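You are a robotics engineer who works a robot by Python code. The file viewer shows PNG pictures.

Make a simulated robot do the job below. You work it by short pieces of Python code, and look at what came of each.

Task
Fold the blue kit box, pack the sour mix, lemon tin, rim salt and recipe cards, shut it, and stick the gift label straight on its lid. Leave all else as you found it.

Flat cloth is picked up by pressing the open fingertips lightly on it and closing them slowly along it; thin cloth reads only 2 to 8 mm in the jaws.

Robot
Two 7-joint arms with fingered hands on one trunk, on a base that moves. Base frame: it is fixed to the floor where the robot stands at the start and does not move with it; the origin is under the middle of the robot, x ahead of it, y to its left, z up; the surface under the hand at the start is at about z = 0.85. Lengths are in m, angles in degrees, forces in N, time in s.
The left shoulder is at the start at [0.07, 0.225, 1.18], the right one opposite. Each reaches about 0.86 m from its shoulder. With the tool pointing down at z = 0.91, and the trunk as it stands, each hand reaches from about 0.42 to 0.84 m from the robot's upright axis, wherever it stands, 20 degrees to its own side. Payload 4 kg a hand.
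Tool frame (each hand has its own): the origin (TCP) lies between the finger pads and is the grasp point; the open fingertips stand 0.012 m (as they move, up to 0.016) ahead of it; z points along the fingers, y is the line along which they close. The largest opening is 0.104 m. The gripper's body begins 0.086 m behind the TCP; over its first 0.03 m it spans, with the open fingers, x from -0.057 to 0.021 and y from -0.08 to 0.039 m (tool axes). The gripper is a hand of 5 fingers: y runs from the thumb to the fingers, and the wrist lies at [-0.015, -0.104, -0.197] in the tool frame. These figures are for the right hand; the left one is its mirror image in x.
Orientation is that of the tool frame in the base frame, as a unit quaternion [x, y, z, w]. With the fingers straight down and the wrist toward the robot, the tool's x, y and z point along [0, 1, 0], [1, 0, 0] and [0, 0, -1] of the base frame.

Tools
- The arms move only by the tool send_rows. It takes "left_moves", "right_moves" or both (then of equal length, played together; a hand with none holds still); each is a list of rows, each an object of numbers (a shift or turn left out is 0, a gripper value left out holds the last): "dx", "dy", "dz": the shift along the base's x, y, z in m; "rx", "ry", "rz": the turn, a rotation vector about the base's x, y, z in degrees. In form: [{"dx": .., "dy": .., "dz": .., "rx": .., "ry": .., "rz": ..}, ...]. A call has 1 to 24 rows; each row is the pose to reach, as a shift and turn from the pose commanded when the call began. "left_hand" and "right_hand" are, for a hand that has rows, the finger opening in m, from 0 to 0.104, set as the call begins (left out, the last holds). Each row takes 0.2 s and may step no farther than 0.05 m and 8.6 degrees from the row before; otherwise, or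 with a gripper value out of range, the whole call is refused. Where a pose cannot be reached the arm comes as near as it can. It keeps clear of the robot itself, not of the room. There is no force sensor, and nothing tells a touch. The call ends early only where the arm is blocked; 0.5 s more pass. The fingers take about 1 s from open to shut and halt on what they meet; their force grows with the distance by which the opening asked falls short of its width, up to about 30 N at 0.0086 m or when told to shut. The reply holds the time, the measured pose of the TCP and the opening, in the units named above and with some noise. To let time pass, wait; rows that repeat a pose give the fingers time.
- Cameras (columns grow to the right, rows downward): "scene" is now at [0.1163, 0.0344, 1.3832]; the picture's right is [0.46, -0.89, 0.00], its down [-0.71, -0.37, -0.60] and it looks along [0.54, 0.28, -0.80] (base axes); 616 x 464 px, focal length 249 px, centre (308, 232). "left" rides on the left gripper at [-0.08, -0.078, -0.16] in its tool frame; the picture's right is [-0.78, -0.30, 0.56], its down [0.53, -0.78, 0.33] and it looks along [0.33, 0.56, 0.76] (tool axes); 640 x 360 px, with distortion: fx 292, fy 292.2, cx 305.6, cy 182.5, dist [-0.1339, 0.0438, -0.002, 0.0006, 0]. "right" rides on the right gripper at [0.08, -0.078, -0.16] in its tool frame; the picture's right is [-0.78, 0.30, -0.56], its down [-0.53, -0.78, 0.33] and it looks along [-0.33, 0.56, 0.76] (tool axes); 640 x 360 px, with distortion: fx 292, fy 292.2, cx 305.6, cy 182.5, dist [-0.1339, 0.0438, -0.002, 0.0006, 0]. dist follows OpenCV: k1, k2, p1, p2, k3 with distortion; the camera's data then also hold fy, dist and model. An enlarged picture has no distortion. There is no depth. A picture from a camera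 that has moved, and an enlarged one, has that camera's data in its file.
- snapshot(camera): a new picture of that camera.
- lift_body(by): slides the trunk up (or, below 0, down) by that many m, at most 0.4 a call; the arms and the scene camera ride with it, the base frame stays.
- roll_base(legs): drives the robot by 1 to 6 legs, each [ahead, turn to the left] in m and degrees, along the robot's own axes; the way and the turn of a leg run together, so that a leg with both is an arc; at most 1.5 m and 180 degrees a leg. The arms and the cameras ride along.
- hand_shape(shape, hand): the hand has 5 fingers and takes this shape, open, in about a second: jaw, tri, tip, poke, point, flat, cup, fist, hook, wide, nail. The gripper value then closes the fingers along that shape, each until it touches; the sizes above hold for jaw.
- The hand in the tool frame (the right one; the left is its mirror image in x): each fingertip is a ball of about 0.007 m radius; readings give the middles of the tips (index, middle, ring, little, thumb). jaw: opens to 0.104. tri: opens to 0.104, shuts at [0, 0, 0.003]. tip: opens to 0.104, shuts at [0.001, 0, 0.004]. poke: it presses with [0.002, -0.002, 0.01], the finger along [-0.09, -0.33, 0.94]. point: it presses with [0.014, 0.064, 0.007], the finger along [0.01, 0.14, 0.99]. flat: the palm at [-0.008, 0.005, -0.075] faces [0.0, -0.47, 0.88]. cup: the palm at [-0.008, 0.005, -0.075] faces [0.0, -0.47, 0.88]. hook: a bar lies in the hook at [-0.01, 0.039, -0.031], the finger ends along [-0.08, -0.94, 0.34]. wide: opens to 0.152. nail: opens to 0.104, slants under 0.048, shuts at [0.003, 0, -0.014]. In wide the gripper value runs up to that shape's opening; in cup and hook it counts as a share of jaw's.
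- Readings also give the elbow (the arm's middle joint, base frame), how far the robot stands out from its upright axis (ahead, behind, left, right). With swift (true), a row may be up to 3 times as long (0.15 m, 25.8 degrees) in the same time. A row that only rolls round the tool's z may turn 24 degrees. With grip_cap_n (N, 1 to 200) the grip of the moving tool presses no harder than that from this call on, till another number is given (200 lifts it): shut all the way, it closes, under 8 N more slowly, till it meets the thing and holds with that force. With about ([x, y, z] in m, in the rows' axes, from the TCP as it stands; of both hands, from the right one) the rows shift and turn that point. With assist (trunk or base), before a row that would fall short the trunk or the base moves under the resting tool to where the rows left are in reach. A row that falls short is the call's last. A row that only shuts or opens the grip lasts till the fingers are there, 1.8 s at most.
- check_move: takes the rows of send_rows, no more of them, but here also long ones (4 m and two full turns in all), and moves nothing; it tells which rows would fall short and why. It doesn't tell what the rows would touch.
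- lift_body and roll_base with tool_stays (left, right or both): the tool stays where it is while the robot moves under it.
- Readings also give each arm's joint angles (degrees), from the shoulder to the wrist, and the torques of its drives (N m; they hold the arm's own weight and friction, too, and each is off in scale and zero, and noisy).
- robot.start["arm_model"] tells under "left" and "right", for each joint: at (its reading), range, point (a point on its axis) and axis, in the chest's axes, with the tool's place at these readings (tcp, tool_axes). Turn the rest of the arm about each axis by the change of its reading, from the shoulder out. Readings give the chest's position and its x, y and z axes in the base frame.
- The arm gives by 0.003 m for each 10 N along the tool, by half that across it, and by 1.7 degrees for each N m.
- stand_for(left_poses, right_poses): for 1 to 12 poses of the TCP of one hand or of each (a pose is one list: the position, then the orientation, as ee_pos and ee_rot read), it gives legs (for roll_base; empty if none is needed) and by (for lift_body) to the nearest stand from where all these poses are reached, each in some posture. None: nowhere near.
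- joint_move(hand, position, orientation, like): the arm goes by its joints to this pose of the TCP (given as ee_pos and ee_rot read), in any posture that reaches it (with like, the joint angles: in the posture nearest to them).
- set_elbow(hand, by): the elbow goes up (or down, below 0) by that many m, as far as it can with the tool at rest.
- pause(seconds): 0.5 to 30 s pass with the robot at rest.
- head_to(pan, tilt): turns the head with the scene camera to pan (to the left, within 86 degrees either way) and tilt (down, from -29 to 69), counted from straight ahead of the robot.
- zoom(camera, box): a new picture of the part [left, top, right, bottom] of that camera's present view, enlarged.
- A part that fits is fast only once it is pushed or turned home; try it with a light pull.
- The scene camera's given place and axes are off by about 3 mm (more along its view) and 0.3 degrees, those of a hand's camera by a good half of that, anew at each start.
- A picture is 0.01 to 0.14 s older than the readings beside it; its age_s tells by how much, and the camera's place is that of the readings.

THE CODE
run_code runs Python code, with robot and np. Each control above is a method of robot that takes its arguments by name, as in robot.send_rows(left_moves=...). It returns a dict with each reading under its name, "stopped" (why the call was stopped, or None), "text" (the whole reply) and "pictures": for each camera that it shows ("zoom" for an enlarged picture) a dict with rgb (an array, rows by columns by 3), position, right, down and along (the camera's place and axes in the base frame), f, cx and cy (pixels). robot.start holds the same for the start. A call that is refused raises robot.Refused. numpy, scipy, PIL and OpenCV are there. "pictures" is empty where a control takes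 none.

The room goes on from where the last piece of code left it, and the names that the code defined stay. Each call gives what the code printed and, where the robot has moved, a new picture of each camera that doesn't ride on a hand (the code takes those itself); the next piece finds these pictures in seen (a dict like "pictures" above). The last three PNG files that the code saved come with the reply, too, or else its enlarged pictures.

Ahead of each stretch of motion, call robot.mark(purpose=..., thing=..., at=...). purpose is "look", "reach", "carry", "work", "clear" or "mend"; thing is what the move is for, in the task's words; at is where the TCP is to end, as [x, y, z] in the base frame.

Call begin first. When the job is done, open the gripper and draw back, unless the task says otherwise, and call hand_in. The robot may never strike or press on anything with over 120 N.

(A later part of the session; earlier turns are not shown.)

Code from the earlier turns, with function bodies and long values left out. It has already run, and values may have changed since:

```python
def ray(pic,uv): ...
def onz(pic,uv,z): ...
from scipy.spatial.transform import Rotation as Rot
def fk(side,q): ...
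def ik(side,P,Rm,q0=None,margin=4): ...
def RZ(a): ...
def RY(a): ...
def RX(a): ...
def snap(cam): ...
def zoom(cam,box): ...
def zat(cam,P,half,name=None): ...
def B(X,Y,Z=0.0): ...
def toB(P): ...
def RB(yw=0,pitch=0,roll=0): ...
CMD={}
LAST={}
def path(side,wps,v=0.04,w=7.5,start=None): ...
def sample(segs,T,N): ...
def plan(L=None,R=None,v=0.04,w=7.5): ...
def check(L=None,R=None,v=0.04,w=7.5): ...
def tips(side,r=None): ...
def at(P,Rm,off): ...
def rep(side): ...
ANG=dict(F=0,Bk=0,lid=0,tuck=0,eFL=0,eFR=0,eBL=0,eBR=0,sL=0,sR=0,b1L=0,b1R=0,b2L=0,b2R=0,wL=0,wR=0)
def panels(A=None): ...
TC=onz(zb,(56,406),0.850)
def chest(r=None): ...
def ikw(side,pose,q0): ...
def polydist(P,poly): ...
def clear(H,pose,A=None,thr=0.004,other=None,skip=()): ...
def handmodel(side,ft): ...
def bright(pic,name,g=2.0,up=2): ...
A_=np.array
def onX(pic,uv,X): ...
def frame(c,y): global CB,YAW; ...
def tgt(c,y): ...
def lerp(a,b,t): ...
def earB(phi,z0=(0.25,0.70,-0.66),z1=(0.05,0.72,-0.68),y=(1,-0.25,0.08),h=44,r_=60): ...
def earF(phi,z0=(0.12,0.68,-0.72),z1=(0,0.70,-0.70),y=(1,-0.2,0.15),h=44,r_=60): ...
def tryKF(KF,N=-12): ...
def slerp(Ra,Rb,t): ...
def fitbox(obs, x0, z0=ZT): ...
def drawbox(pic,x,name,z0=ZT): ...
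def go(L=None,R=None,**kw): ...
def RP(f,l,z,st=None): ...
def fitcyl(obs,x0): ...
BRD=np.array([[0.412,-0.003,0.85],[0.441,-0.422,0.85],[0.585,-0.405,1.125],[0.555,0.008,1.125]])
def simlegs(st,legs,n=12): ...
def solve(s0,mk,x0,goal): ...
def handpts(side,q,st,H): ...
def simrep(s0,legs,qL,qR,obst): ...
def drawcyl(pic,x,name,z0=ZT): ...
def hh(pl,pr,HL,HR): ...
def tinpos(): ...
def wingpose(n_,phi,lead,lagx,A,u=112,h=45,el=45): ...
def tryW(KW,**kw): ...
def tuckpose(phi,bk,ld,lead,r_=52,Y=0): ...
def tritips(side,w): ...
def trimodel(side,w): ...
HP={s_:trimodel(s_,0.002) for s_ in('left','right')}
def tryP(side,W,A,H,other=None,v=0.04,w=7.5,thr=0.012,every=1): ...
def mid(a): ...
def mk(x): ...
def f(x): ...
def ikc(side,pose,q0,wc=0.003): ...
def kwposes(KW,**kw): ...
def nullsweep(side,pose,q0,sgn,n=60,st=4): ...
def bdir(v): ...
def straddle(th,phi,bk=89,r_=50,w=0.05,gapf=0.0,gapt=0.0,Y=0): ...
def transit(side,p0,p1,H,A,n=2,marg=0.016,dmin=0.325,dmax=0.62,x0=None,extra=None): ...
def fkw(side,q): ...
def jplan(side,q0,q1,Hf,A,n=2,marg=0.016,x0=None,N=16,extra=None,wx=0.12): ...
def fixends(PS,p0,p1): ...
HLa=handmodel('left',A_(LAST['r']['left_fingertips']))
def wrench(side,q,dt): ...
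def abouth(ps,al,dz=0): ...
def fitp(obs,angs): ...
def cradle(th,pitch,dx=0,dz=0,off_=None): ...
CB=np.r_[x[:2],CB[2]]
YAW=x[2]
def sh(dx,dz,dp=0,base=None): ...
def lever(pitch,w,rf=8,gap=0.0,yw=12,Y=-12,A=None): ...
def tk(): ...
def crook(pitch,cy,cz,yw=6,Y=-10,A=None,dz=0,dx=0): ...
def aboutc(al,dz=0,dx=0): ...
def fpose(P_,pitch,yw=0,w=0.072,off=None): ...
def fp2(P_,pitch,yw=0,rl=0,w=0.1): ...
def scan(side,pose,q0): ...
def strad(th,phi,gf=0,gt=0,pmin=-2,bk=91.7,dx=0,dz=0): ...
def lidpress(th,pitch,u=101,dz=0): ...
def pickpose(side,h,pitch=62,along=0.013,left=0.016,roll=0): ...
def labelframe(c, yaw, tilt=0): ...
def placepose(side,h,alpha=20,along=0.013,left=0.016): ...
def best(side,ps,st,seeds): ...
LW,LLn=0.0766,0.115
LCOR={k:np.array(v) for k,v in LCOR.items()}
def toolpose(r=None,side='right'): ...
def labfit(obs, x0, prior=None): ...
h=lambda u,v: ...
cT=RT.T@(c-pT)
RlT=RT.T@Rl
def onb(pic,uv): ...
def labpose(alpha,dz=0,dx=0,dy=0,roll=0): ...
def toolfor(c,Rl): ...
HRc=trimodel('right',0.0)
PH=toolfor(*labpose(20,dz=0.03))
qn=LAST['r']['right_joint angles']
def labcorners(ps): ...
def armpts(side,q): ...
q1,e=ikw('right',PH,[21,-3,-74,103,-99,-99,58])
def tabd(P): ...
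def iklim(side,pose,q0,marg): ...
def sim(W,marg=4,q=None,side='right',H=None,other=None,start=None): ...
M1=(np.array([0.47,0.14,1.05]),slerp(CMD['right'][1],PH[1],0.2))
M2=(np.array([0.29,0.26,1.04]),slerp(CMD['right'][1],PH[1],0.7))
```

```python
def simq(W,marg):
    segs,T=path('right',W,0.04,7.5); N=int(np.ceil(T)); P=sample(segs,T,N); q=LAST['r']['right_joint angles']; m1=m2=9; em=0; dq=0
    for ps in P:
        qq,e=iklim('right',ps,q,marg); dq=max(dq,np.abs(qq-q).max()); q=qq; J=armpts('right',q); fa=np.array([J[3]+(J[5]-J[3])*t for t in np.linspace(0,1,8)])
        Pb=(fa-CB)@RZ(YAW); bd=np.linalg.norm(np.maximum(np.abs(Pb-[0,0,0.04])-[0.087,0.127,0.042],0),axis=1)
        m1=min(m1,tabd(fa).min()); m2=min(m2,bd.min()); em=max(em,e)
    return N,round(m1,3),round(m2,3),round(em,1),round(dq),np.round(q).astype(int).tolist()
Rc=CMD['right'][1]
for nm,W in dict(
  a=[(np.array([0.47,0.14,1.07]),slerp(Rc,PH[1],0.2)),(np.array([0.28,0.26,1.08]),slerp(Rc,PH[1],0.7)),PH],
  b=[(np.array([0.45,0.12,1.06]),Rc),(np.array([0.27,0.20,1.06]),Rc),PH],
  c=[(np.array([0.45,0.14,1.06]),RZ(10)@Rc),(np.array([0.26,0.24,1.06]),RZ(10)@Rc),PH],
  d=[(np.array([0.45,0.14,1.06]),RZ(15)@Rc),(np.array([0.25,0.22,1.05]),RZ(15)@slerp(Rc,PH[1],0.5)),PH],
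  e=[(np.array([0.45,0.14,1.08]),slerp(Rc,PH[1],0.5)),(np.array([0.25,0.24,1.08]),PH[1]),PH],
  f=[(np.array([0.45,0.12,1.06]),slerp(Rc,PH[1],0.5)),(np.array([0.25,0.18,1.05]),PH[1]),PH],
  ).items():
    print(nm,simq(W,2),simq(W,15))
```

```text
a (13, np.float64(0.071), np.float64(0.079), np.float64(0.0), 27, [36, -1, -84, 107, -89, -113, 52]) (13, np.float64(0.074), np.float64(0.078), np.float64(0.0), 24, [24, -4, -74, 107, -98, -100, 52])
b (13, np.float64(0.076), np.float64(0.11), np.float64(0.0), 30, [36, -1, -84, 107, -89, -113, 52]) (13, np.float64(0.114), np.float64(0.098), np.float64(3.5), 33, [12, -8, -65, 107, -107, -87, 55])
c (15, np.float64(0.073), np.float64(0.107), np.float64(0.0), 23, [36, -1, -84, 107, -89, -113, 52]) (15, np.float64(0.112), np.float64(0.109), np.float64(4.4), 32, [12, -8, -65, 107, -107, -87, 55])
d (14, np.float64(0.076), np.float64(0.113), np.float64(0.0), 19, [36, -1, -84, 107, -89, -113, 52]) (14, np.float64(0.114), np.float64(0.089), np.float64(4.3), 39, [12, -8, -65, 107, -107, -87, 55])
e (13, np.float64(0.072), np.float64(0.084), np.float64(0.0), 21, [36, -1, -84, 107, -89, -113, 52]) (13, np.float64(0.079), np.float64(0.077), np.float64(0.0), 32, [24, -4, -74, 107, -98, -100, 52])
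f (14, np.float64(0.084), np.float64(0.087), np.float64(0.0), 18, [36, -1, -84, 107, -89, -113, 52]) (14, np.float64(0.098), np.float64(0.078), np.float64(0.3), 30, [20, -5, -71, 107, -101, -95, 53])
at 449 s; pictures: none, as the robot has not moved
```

```python
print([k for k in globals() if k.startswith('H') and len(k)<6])
print(type(HP)); 
try:
    Hm=HP['left'] if isinstance(HP,dict) else HP
    for c_,r_,n_ in zip(*Hm): print(n_,np.round(c_*1000),round(r_*1000),end='; ')
except Exception as ex: print(ex)
print()
PP20=toolfor(*labpose(20))
ql=LAST['r']['left_joint angles']
for yw in (-50,-70,-90,-110):
  for pt in (25,40):
    Rm=RB(yw,pt); ps=at(B(0.050,-0.001,0.089),Rm,[-0.0026,0.0003,0.0034]); q,e=ikw('left',ps,ql); J=armpts('left',q)
    print(yw,pt,np.round(q).astype(int),round(e,1),'elb',J[3].round(2),'hh %.3f'%hh(ps,PP20,Hm,HRc),clear(Hm,ps,ANG,0.03))
```

```text
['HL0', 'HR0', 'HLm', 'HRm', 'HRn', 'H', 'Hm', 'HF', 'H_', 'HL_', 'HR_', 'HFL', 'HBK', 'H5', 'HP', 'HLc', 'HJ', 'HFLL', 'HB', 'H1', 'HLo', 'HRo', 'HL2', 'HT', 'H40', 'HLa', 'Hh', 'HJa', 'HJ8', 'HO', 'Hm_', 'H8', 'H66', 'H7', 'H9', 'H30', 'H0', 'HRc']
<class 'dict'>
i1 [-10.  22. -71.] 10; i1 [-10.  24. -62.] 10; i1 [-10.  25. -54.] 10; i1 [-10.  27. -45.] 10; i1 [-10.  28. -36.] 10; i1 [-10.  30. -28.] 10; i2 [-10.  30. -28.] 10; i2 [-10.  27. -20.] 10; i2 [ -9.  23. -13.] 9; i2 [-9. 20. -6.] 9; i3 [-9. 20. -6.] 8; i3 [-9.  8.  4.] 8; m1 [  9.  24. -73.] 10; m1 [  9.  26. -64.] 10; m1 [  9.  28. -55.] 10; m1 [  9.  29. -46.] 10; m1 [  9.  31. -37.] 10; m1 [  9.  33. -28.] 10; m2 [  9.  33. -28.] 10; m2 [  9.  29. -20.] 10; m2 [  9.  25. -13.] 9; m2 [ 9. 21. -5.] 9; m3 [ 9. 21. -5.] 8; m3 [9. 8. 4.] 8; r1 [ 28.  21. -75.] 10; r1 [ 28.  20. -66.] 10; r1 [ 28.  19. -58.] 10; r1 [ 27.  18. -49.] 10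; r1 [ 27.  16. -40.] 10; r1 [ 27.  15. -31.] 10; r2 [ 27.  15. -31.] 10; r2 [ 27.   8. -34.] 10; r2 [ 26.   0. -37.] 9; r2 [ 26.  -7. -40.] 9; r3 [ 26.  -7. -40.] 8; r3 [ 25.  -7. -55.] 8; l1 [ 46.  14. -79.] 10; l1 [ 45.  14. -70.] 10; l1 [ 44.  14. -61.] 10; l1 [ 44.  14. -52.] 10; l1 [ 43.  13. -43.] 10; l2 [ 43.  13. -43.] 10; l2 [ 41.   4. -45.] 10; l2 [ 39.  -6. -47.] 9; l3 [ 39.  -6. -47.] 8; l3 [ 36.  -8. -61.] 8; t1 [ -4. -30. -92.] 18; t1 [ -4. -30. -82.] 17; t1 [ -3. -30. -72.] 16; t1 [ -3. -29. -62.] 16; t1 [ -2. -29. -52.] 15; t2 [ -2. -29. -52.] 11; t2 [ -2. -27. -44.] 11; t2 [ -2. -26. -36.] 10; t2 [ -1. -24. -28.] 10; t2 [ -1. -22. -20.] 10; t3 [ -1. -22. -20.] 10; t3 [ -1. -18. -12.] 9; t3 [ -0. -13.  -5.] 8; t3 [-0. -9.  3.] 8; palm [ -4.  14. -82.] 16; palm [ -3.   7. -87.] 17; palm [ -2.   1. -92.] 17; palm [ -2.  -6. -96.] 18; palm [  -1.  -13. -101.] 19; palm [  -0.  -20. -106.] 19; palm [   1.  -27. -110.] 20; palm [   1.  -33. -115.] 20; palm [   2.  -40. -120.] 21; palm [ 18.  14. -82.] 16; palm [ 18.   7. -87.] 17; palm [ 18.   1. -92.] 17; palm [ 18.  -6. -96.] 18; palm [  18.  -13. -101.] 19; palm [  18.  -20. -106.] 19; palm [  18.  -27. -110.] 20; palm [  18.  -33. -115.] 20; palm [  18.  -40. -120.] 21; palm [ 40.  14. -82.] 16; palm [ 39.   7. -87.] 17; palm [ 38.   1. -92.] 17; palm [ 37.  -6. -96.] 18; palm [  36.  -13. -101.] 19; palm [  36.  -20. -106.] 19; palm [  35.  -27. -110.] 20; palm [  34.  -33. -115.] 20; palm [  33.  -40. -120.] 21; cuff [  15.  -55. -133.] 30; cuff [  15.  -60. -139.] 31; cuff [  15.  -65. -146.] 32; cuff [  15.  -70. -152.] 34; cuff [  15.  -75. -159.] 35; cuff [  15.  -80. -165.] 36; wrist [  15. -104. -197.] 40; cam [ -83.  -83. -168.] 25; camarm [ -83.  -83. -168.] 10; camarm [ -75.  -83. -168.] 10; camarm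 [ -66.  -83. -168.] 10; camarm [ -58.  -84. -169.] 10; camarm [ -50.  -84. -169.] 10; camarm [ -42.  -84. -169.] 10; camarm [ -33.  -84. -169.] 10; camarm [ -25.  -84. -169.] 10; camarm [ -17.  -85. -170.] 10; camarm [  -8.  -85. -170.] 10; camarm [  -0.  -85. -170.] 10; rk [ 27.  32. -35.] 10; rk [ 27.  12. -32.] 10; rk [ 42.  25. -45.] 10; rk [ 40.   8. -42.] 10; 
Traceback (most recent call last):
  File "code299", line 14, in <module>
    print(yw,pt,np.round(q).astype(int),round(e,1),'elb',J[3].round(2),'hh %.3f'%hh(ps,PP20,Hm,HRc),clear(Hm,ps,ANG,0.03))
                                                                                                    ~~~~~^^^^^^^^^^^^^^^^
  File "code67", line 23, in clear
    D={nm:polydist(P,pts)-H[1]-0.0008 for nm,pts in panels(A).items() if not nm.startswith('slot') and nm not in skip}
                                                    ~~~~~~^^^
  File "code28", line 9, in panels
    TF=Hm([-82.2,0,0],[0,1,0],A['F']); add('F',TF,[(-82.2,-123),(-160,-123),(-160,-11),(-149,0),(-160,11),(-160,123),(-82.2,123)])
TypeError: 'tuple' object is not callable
at 449 s; pictures: none, as the robot has not moved
```

```python
import linecache
src=''.join(linecache.getlines('code28'))
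exec(src[:src.find('ANG=dict')]); print(panels(ANG)['lid'].round(4))
HLp=HP['left']
for yw in (-50,-70,-90,-110):
  for pt in (25,40):
    Rm=RB(yw,pt); ps=at(B(0.050,-0.001,0.089),Rm,[-0.0026,0.0003,0.0034]); q,e=ikw('left',ps,ql); J=armpts('left',q)
    print(yw,pt,np.round(q).astype(int),round(e,1),'elb',J[3].round(2),'hh %.3f'%hh(ps,PP20,HLp,HRc),clear(HLp,ps,ANG,0.03))
```

```text
[[ 0.08   -0.115   0.0778]
 [-0.08   -0.115   0.0779]
 [-0.08    0.115   0.0779]
 [ 0.08    0.115   0.0778]]
-50 25 [ 40  24 -35 114  53 -65  -1] 0.0 elb [0.05 0.63 0.9 ] hh 0.026 lid:t3=-1 lid:m3=6 lid:i3=6 lid:t2=12 Bk:m3=13 lid:m2=18 lid:i2=18 Bk:m2=20
-50 40 [ 27  24 -28 117  55 -49 -12] 0.0 elb [-0.    0.63  0.86] hh 0.008 lid:t3=-3 lid:t2=4 lid:m3=7 lid:i3=7 Bk:m3=15 lid:t1=19 lid:m2=21 lid:i2=21
-70 25 [ 42  19 -28 102  75 -73 -29] 0.0 elb [0.07 0.61 0.9 ] hh 0.052 lid:t3=-1 lid:m3=6 lid:i3=6 lid:t2=12 Bk:m3=13 lid:m2=18 lid:i2=18 Bk:m2=21
-70 40 [ 31  15 -18 102  81 -68 -42] 0.0 elb [0.03 0.59 0.86] hh 0.054 lid:t3=-3 lid:t2=4 lid:m3=7 lid:i3=7 Bk:m3=15 lid:t1=19 lid:m2=21 lid:i2=21
-90 25 [ 48  12 -25  85  86 -89 -50] 0.0 elb [0.1  0.57 0.92] hh 0.058 lid:t3=-1 lid:m3=6 lid:i3=6 lid:t2=12 Bk:m3=15 lid:m2=18 lid:i2=18 Bk:t3=20
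-90 40 [ 40   9 -15  83  92 -88 -58] 0.0 elb [0.07 0.55 0.89] hh 0.056 lid:t3=-3 lid:t2=4 lid:m3=7 lid:i3=7 Bk:m3=16 Bk:t3=19 lid:t1=19 Bk:t2=21
-110 25 [  56    5  -25   66   92 -105  -67] 0.0 elb [0.13 0.54 0.96] hh 0.053 lid:t3=-1 lid:m3=6 lid:i3=6 lid:t2=12 Bk:t3=16 Bk:m3=17 Bk:t2=18 lid:m2=18
-110 40 [  53    6  -21   60  102 -103  -73] 0.0 elb [0.12 0.54 0.94] hh 0.054 lid:t3=-3 lid:t2=4 lid:m3=7 lid:i3=7 Bk:t2=12 Bk:t3=12 Bk:m3=18 lid:t1=19
at 449 s; pictures: none, as the robot has not moved
```

```python
robot.mark(purpose='reach',thing='gift label',at=[float(x) for x in B(0.05,-0.001,0.089)])
r=robot.hand_shape(shape='poke',hand='left'); LAST['r']=r
print(r['left_fingertips'],r['left_width'],r['left_ee_pos'],r['right_width'])
l0=snap('left'); bright(l0,'l0.png',1.0,2)
```

```text
[[-0.0018, 0.005, 0.0051], [0.0092, -0.0033, -0.0418], [0.025, -0.0072, -0.0507], [0.0386, -0.0088, -0.0544], [-0.0108, -0.0002, -0.0377]] 0.0001 [0.3891, 0.3565, 0.9869] 0.0003
at 450 s; pictures: scene, l0.png
```

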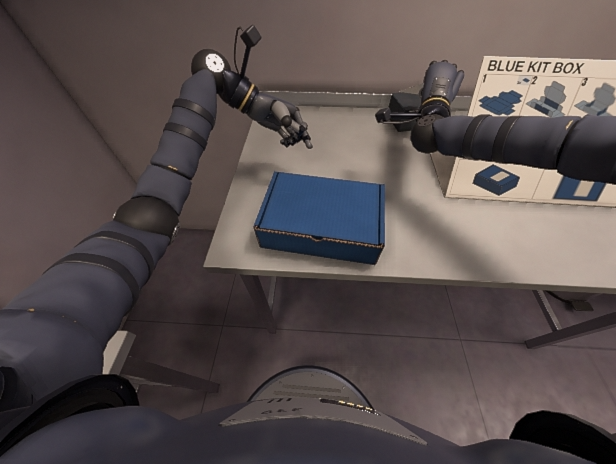

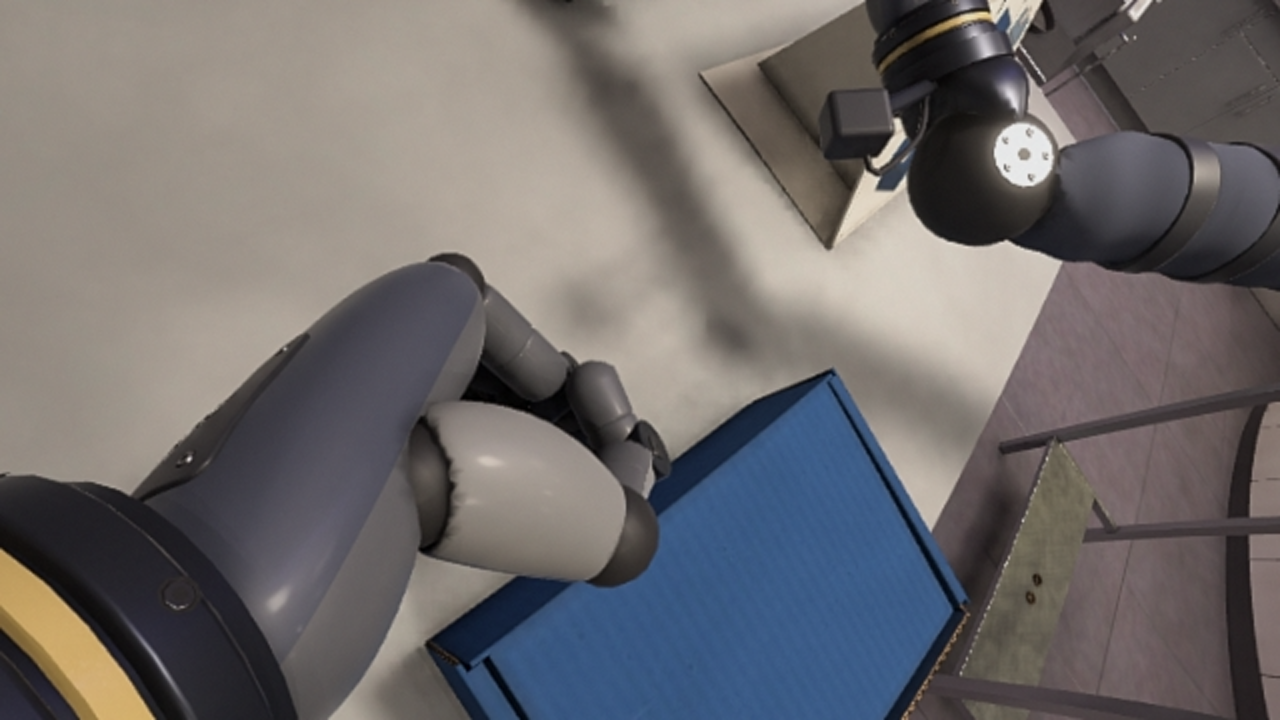

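```python
zlid=zat('scene',B(0,0,0.079),80); bright(zlid,'zlid.png',1.4,2)
C_,r_,n_=handmodel('left',np.array(r['left_fingertips'])); HLk=(np.concatenate([C_,[[-0.02,-0.04,-0.048]]]),np.r_[r_,0.014],list(n_)+['tk'])
TIPK=np.array([-0.0018,0.005,0.0051]); RPN=RB(-85,20)
LPRE=at(B(0.062,0.030,0.140),RPN,TIPK)
PH=toolfor(*labpose(20,dz=0.012))
PHh=toolfor(*labpose(20,dz=0.045))
WR=[(np.array([0.45,0.12,1.06]),slerp(Rc,PH[1],0.5)),(np.array([0.27,0.19,1.05]),PH[1]),PHh,(PH[0],PH[1],0.02)]
WL=[LPRE]
Pq=plan(WL,WR,0.04,7.5); ql=LAST['r']['left_joint angles']
for i,(pl_,pr_) in enumerate(zip(Pq['left'],Pq['right'])):
    ql,e=ikw('left',pl_,ql); J=armpts('left',ql); lc=labcorners(pr_); lc=lc[[0,1,3,2]]
    Wl=pl_[0]+HLk[0]@pl_[1].T; Wr=pr_[0]+HRc[0]@pr_[1].T
    lp=np.array([lc[0]+(lc[1]-lc[0])*a+(lc[3]-lc[0])*b for a in (0,.5,1) for b in (0,.25,.5,.75,1)])
    print(i,np.round(toB(pr_[0])*1000),'Lelb',J[3].round(2),'hh %.3f'%hh(pl_,pr_,HLk,HRc),'L-lab %.3f'%(polydist(Wl,lc)-HLk[1]).min(),'brd %.3f %.3f'%((polydist(Wr,np.array(BRD))-HRc[1]).min(),polydist(lp,np.array(BRD)).min()),'labZ %.3f'%lc[:,2].min(),clear(HRc,pr_,ANG,0.03),'|',clear(HLk,pl_,ANG,0.03))
print(np.round(ql)); print(simq(WR,2),simq(WR,15))
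r=check(L=WL,R=WR)
```

```text
0 [ 314. -206.  183.] Lelb [0.13 0.59 0.98] hh 0.112 L-lab 0.284 brd 0.038 0.070 labZ 0.976  | 
1 [ 276. -197.  190.] Lelb [0.13 0.59 0.98] hh 0.095 L-lab 0.257 brd 0.053 0.043 labZ 0.986  | 
2 [ 238. -188.  197.] Lelb [0.13 0.59 0.98] hh 0.086 L-lab 0.232 brd 0.083 0.045 labZ 0.996  | 
3 [ 199. -179.  205.] Lelb [0.13 0.59 0.98] hh 0.086 L-lab 0.211 brd 0.103 0.062 labZ 1.007  | 
4 [ 161. -168.  207.] Lelb [0.13 0.59 0.98] hh 0.090 L-lab 0.188 brd 0.131 0.077 labZ 1.012  | 
5 [ 124. -154.  205.] Lelb [0.13 0.59 0.97] hh 0.100 L-lab 0.165 brd 0.163 0.092 labZ 1.013  | 
6 [  86. -141.  203.] Lelb [0.13 0.59 0.97] hh 0.110 L-lab 0.145 brd 0.197 0.111 labZ 1.014  | 
7 [  49. -127.  201.] Lelb [0.13 0.59 0.97] hh 0.126 L-lab 0.127 brd 0.231 0.137 labZ 1.014  | 
8 [  11. -113.  199.] Lelb [0.12 0.59 0.97] hh 0.143 L-lab 0.113 brd 0.266 0.167 labZ 1.015  | 
9 [ -9. -85. 189.] Lelb [0.12 0.59 0.97] hh 0.123 L-lab 0.084 brd 0.295 0.198 labZ 1.007  | 
10 [-21. -49. 176.] Lelb [0.12 0.59 0.96] hh 0.098 L-lab 0.048 brd 0.324 0.230 labZ 0.994  | 
11 [-34. -13. 163.] Lelb [0.12 0.59 0.96] hh 0.085 L-lab 0.022 brd 0.354 0.264 labZ 0.981  | 
12 [-38.  -1. 145.] Lelb [0.12 0.6  0.96] hh 0.080 L-lab 0.025 brd 0.361 0.273 labZ 0.963  | 
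13 [-38.  -1. 125.] Lelb [0.11 0.6  0.96] hh 0.077 L-lab 0.041 brd 0.356 0.269 labZ 0.943 F:t1=16 lid:t1=17 tuck:t1=17 F:t2=20 lid:t2=20 tuck:t2=20 lid:t3=21 tuck:t3=27 | 
[ 55.  16. -24.  87.  86. -92. -41.]
(14, np.float64(0.078), np.float64(0.082), np.float64(0.0), 24, [34, -1, -84, 105, -89, -113, 55]) (14, np.float64(0.094), np.float64(0.074), np.float64(0.0), 27, [22, -3, -74, 105, -98, -100, 56])
14 rows; every row is in reach
left fingertips at the last pose, as now bent (base frame): [[0.334, 0.328, 0.993], [0.344, 0.353, 1.034], [0.359, 0.361, 1.041], [0.373, 0.364, 1.045], [0.324, 0.346, 1.031]]
right fingertips at the last pose, as now bent (base frame): [[0.244, 0.304, 0.979], [0.235, 0.29, 0.982], [0.167, 0.309, 0.991], [0.157, 0.301, 0.991], [0.236, 0.298, 0.971]]
at 450 s; pictures: scene, zlid.png
```

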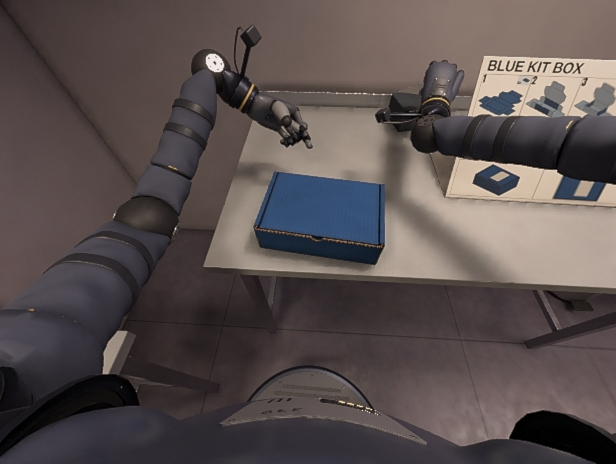

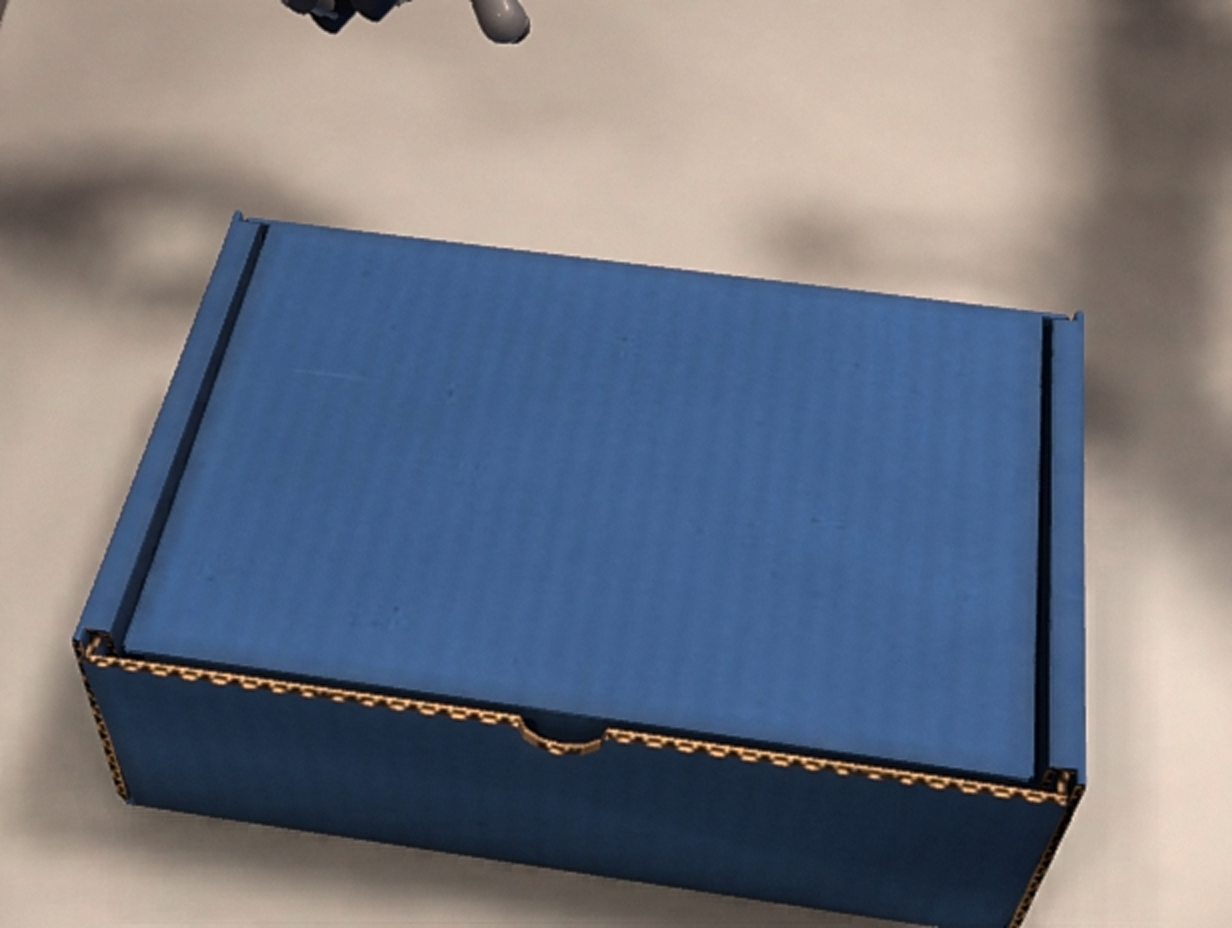

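```python
for uv in [(269,225),(1043,317),(1033,779),(125,650)]: print(np.round(toB(onz(zlid,h(*uv),CB[2]+0.079))*1000,1))
LPRE=at(B(0.060,0.040,0.135),RPN,TIPK); WL=[LPRE]
PH=toolfor(*labpose(20,dz=0.015)); WR=[WR[0],WR[1],PHh,(PH[0],PH[1],0.015)]
r=check(L=WL,R=WR); assert 'every row' in r['text']
robot.mark(purpose='carry',thing='gift label',at=[float(x) for x in toolfor(*labpose(20))[0]])
r=go(L=WL,R=WR)
print(r['right_elbow'],r['left_elbow'],r['chest position'])
r0=snap('right'); l0=snap('left'); s0=snap('scene'); bright(s0,'s0.png',1.0,2); bright(r0,'r0.png',1.2,2); bright(l0,'l0.png',1.0,2)
```

```text
[ 79.2 116.2  79. ]
[  77.7 -114.7   79. ]
[ -84.6 -112.4   79. ]
[-83.3 114.7  79. ]
15 rows; every row is in reach
left fingertips at the last pose, as now bent (base frame): [[0.332, 0.338, 0.988], [0.342, 0.363, 1.029], [0.357, 0.371, 1.036], [0.371, 0.374, 1.04], [0.322, 0.357, 1.026]]
right fingertips at the last pose, as now bent (base frame): [[0.244, 0.304, 0.982], [0.235, 0.29, 0.985], [0.167, 0.309, 0.994], [0.157, 0.301, 0.994], [0.236, 0.298, 0.974]]
left N 15 box [ 59.7  47.3 139.7] err [-1.5  0.8  1.6] 0.2deg w 0.0001 q [53.6, 16.8, -23.5, 87.5, 86.6, -92.6, -42.3]
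right N 15 box [-38.   -1.  129.4] err [ 0.1 -0.2  1.1] 0.4deg w 0.0001 q [28.1, -1.5, -78.8, 104.7, -94.2, -105.9, 54.9]
[0.0358, 0.0868, 0.8384] [0.109, 0.6021, 0.9522] [-0.2056, 0.2661, 1.1252]
at 454 s; pictures: scene, s0.png, r0.png, l0.png
```

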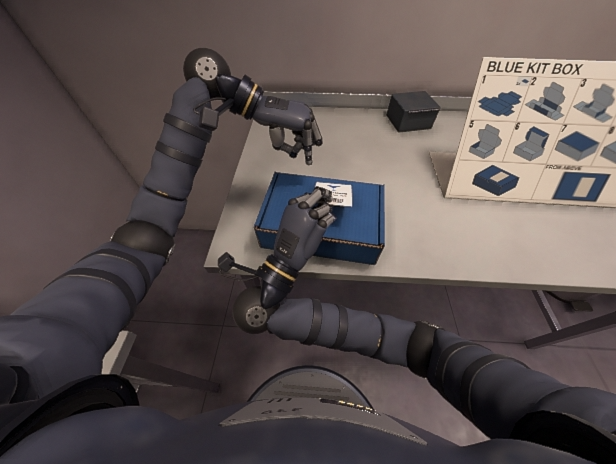

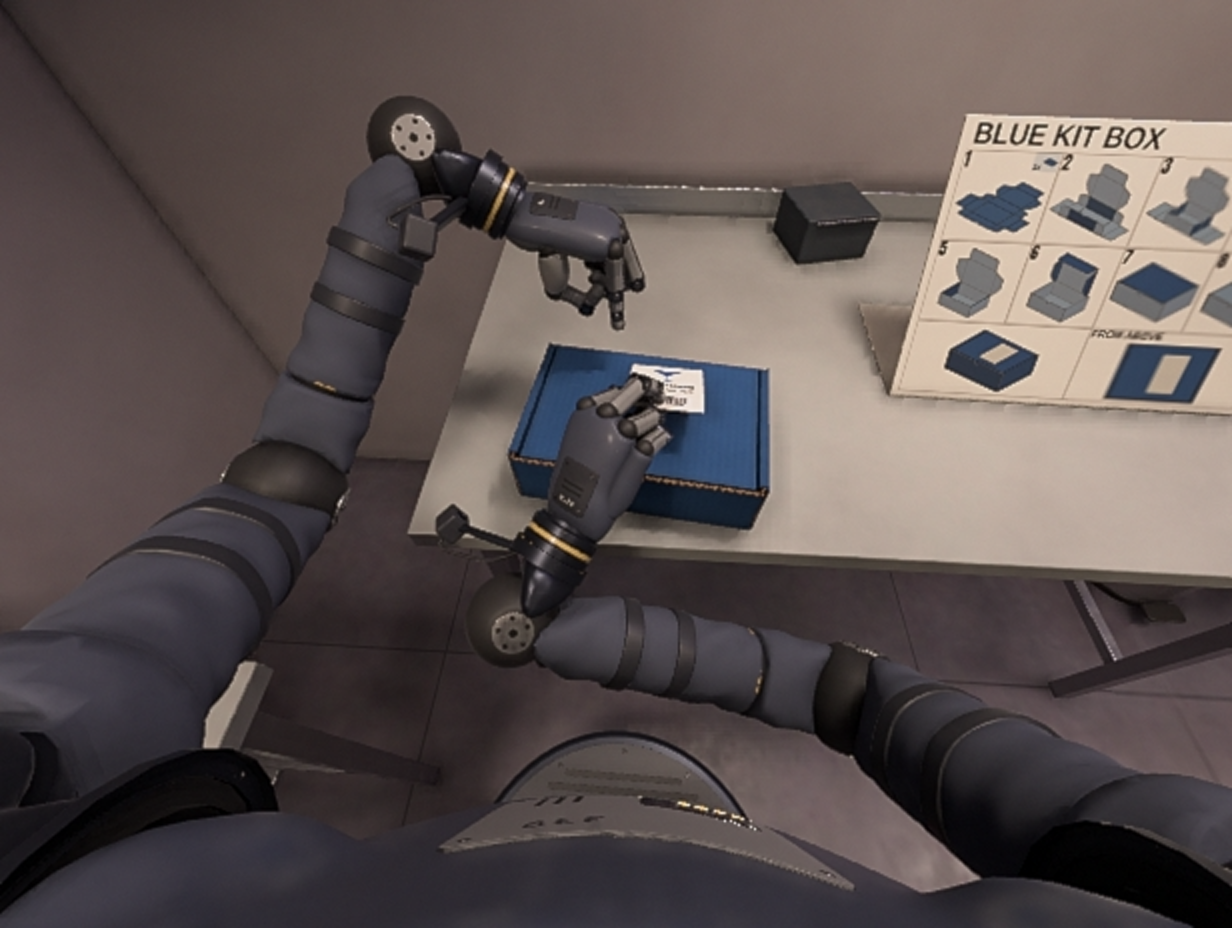

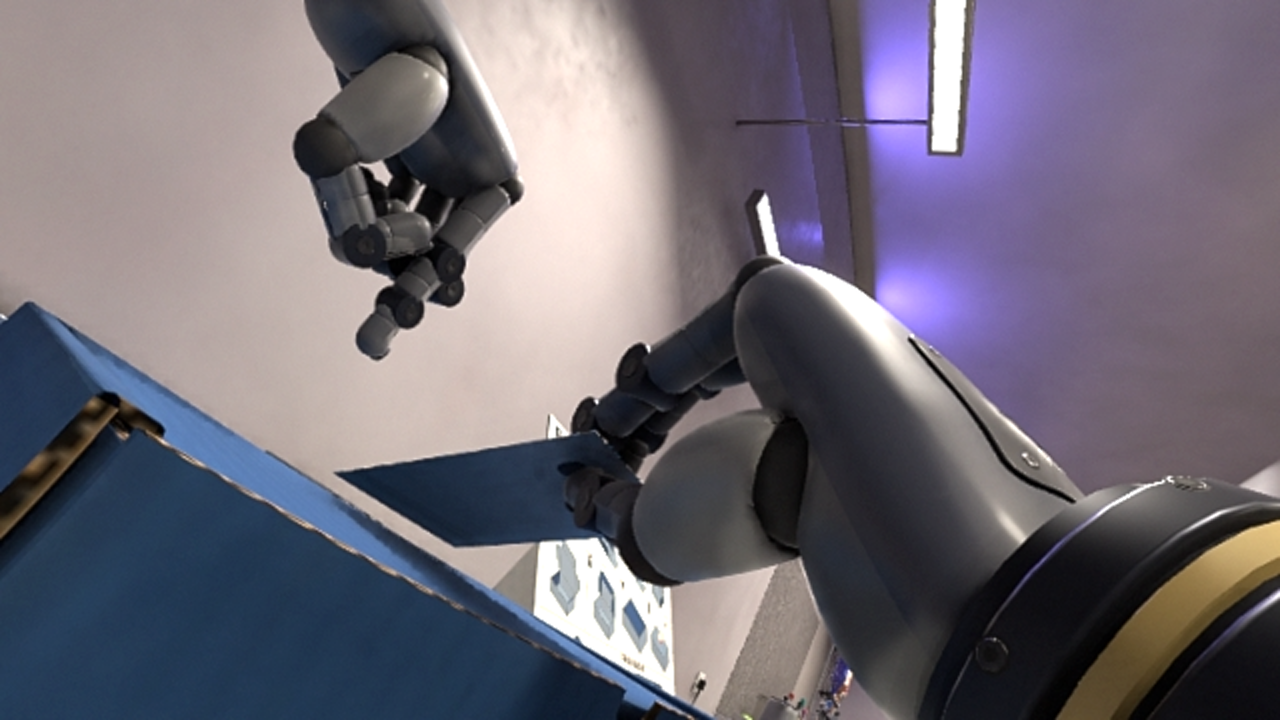

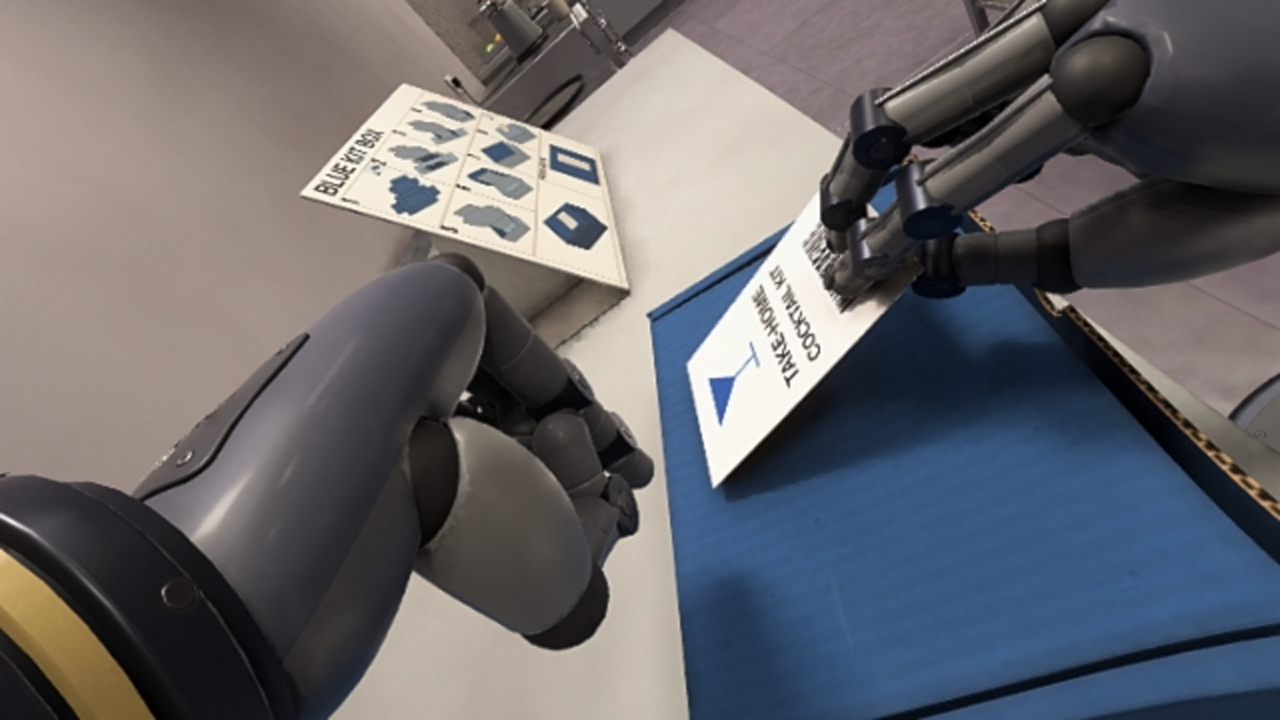

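```python
za=zoom('scene',[270,160,390,250]); bright(za,'za.png',1.0,2)
zl=zoom('left',[280,70,600,250]); bright(zl,'zl.png',1.0,2)
zr=zoom('right',[150,195,340,302]); bright(zr,'zr.png',1.5,2)
```

```text
at 454 s; pictures: za.png, zl.png, zr.png
```

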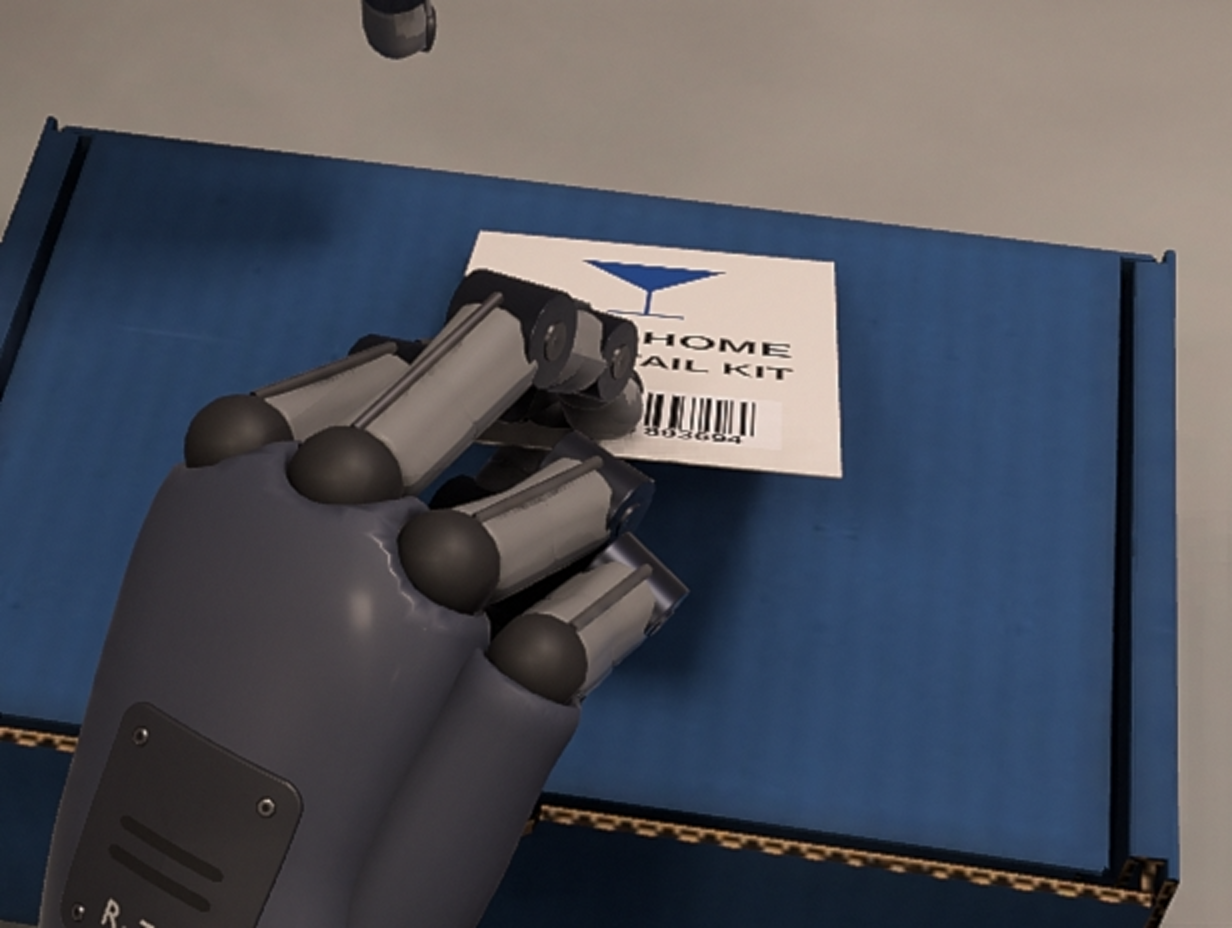

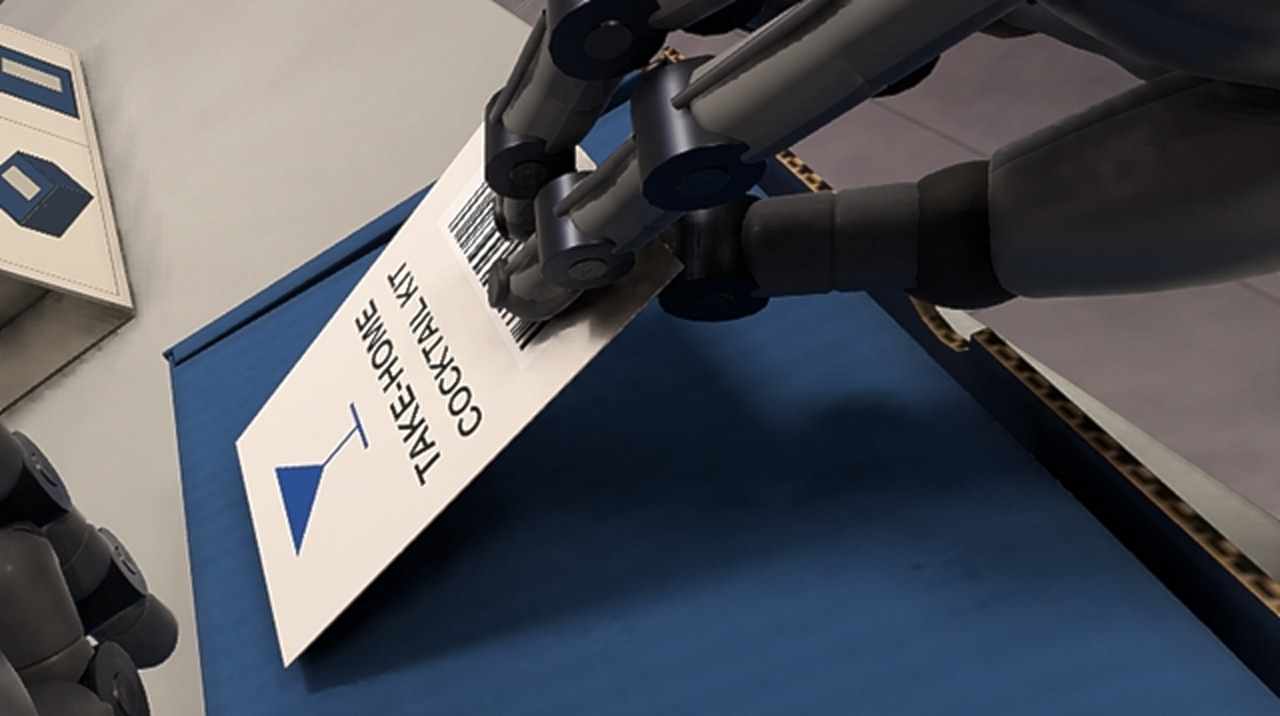

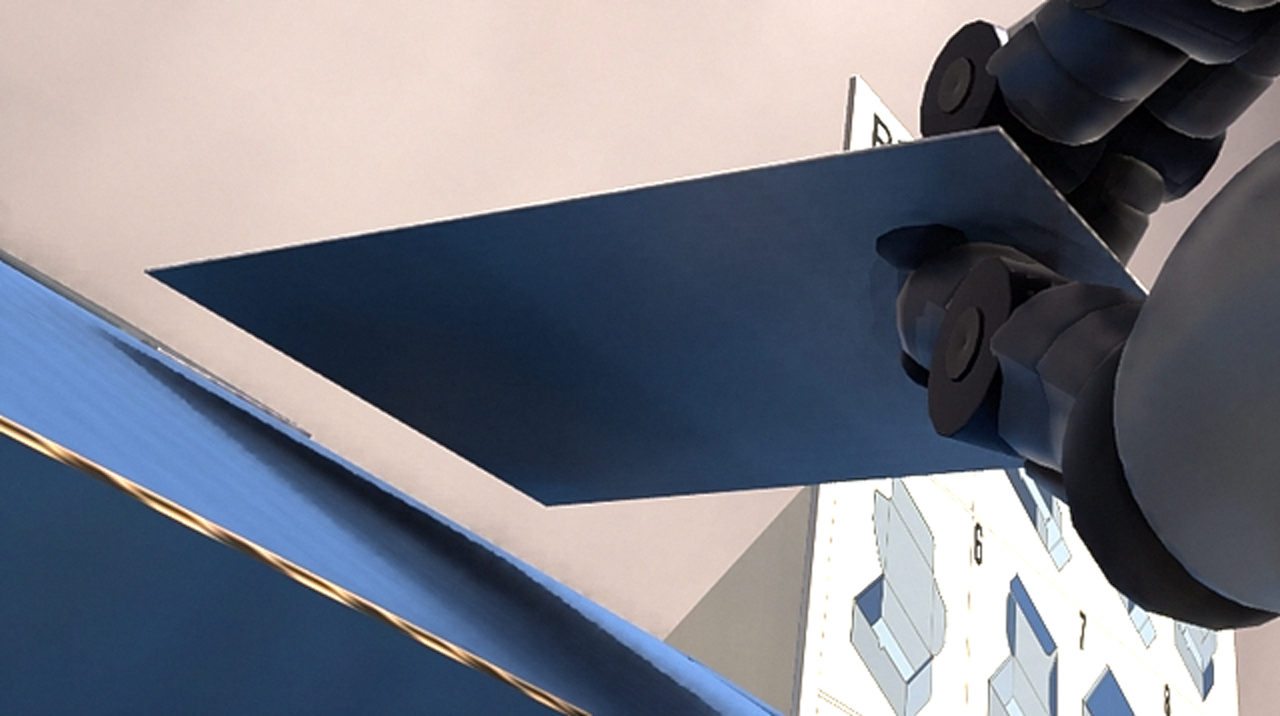

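```python
obsS=[(za,'FL',h(480,231)),(za,'FR',h(834,262)),(za,'NR',h(842,477)),(za,'NL-NR',h(480,442))]
obsL=[(zl,'FL',h(286,667)),(zl,'FR',h(236,443)),(zl,'NL',h(684,266)),(zl,'FR-NR',h(482,124))]
obsR=[(zr,'FL',h(145,271)),(zr,'FR',h(547,506)),(zr,'NL',h(999,128)),(zr,'NL-NR',h(1145,293)),(zr,'FR-NR',h(1000,468))]
c0,Rl0=labpose(20,dz=0.015); x0=np.r_[c0,Rot.from_matrix(Rl0).as_rotvec()]
def showlab(c,Rl): print('  ypr',np.round(Rot.from_matrix(RZ(-YAW)@Rl).as_euler('ZYX',degrees=True),2),{k:np.round(toB(c+Rl@v)*1000,1).tolist() for k,v in LCOR.items()})
for nm,ob in dict(S=obsS,L=obsL,R=obsR,SL=obsS+obsL,all=obsS+obsL+obsR).items():
    c,Rl,s=labfit(ob,x0); print(nm,'rms %.2f'%np.sqrt((s.fun**2).mean())); showlab(c,Rl)
print('lid by scene',[np.round(toB(onz(za,h(*uv),CB[2]+0.079))*1000,1).tolist() for uv in [(92,137),(1120,255),(1108,871)]])
print('lid by left',[np.round(toB(onz(zl,h(*uv),CB[2]+0.079))*1000,1).tolist() for uv in [(174,380),(204,710),(950,378),(1270,680)]])
# lid height from the back edge seen in both
for uv in [(174,380),(204,710)]:
    o,d=ray(zl,h(*uv)); o1,d1=ray(za,h(92,137)); _,d2=ray(za,h(1120,255)); n_=np.cross(d1,d2); print(np.round(toB(o+d*((o1-o)@n_)/(d@n_))*1000,1))
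for uv in [(40,275),(770,712)]:
    o,d=ray(zr,h(*uv)); o1,d1=ray(za,h(92,137)); _,d2=ray(za,h(1120,255)); n_=np.cross(d1,d2); print('R',np.round(toB(o+d*((o1-o)@n_)/(d@n_))*1000,1))
pT,RT=toolpose(); print('tips in label',np.round((tips('right')-c)@Rl*1000,1)[[0,1,4]].tolist())
```

```text
S rms 0.01
  ypr [ 0.88 24.26 -1.04] {'FL': [58.6, 24.3, 82.9], 'FR': [60.3, -52.3, 84.2], 'NL': [-46.3, 22.7, 130.2], 'NR': [-44.5, -53.9, 131.5]}
L rms 0.05
  ypr [ 0.84 24.27 -1.39] {'FL': [53.7, 20.5, 82.5], 'FR': [55.6, -56.1, 84.2], 'NL': [-51.1, 18.9, 129.8], 'NR': [-49.3, -57.6, 131.5]}
R rms 0.04
  ypr [ 0.96 24.47 -0.85] {'FL': [56.9, 22.5, 87.8], 'FR': [58.7, -54.1, 88.9], 'NL': [-47.8, 20.8, 135.5], 'NR': [-46.0, -55.8, 136.5]}
SL rms 0.68
  ypr [ 0.27 24.77 -1.23] {'FL': [53.5, 24.2, 86.5], 'FR': [54.6, -52.4, 88.0], 'NL': [-50.9, 23.7, 134.7], 'NR': [-49.8, -52.9, 136.2]}
all rms 0.67
  ypr [ 0.39 24.46 -1.3 ] {'FL': [53.7, 24.5, 86.9], 'FR': [55.0, -52.1, 88.5], 'NL': [-50.9, 23.8, 134.5], 'NR': [-49.7, -52.8, 136.1]}
lid by scene [[78.5, 116.1, 79.0], [78.5, -114.1, 79.0], [-84.0, -112.1, 79.0]]
lid by left [[76.2, -106.9, 79.0], [78.3, 18.9, 79.0], [-79.7, 21.0, 79.0], [-80.4, 85.0, 79.0]]
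[  73.5 -100.1   83.6]
[78.1 19.2 79.4]
R [75.9 22.9 81.4]
R [  78.7 -148.1   78.9]
tips in label [[-37.3, 18.7, 5.1], [-45.9, 4.5, 4.6], [-40.9, 12.1, -6.1]]
at 454 s; pictures: none, as the robot has not moved
```

```python
def mklab(y,p,ro,far):
    Rl=RZ(YAW+y)@RY(p)@RX(ro); return B(*(np.array(far)/1000))-Rl@[LLn/2,0,0],Rl
def moved(cur,des,pose):
    D=des[1]@cur[1].T; return (des[0]+D@(pose[0]-cur[0]),D@pose[1])
curL=mklab(0.85,24.35,-1.1,(54.5,-14.3,87))
T1=moved(curL,mklab(-0.15,24.35,0,(55.3,-18.5,84)),CMD['right']); T2=moved(curL,mklab(-0.15,24.35,0,(55.3,-18.5,78.5)),CMD['right'])
eLh=np.array([-0.001,0.0005,0.001])
PIN0=at(B(0.050,-0.0085,0.098)-eLh,RPN,TIPK); PINm=at(B(0.052,0.0,0.112)-eLh,RPN,TIPK)
print(np.round(toB(T2[0])*1000,1),clear(HRc,T2,ANG,0.02),'hh',hh(PIN0,T2,HLk,HRc),clear(HLk,PIN0,ANG,0.03))
WL=[(PINm[0],PINm[1],0.02),(PIN0[0],PIN0[1],0.008)]; WR=[(T1[0],T1[1],0.003),(T2[0],T2[1],0.0025)]
r=check(L=WL,R=WR); assert 'every row' in r['text']
robot.mark(purpose='carry',thing='gift label',at=[float(x) for x in T2[0]])
r=go(L=WL,R=WR); rep('left')
def three():
    global za,zl,zr
    za=zoom('scene',[270,160,390,250]); bright(za,'za.png',1.0,2)
    zl=zat('left',B(0.01,-0.01,0.09),170); bright(zl,'zl.png',1.0,2)
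    zr=zoom('right',[130,170,350,294]); bright(zr,'zr.png',1.5,2)
three()
```

```text
[-36.9  -3.3 120.1] F:t1=11 lid:t1=12 tuck:t1=12 F:t2=15 lid:t2=15 tuck:t2=15 lid:t3=16 hh 0.05150188705675913 lid:i3=11 lid:i2=23 Bk:i3=26
5 rows; every row is in reach
left fingertips at the last pose, as now bent (base frame): [[0.322, 0.293, 0.95], [0.332, 0.316, 0.995], [0.347, 0.323, 1.001], [0.359, 0.327, 1.007], [0.317, 0.312, 0.99]]
right fingertips at the last pose, as now bent (base frame): [[0.245, 0.302, 0.974], [0.237, 0.288, 0.977], [0.168, 0.308, 0.986], [0.158, 0.3, 0.986], [0.237, 0.295, 0.966]]
left N 5 box [ 50.5  -4.1 100. ] err [-1.8 -1.7 -0.1] 0.1deg w 0.0001 q [49.2, 13.2, -27.7, 90.1, 81.5, -87.2, -41.3]
right N 5 box [-36.1  -3.2 120.9] err [0.8 0.1 0.8] 0.3deg w 0.0001 q [28.4, -1.7, -79.1, 103.3, -93.9, -107.9, 56.1]
left tips box [[48.5, -5.9, 97.6], [42.8, 12.5, 137.7]] tool [[-0.0022, 0.0007, 0.0028], [-0.0063, -0.0033, -0.0413]] tq [16.21, -0.03, 4.09, 5.46, 0.71, 0.91, 0.03]
at 456 s; pictures: scene, za.png, zl.png, zr.png
```

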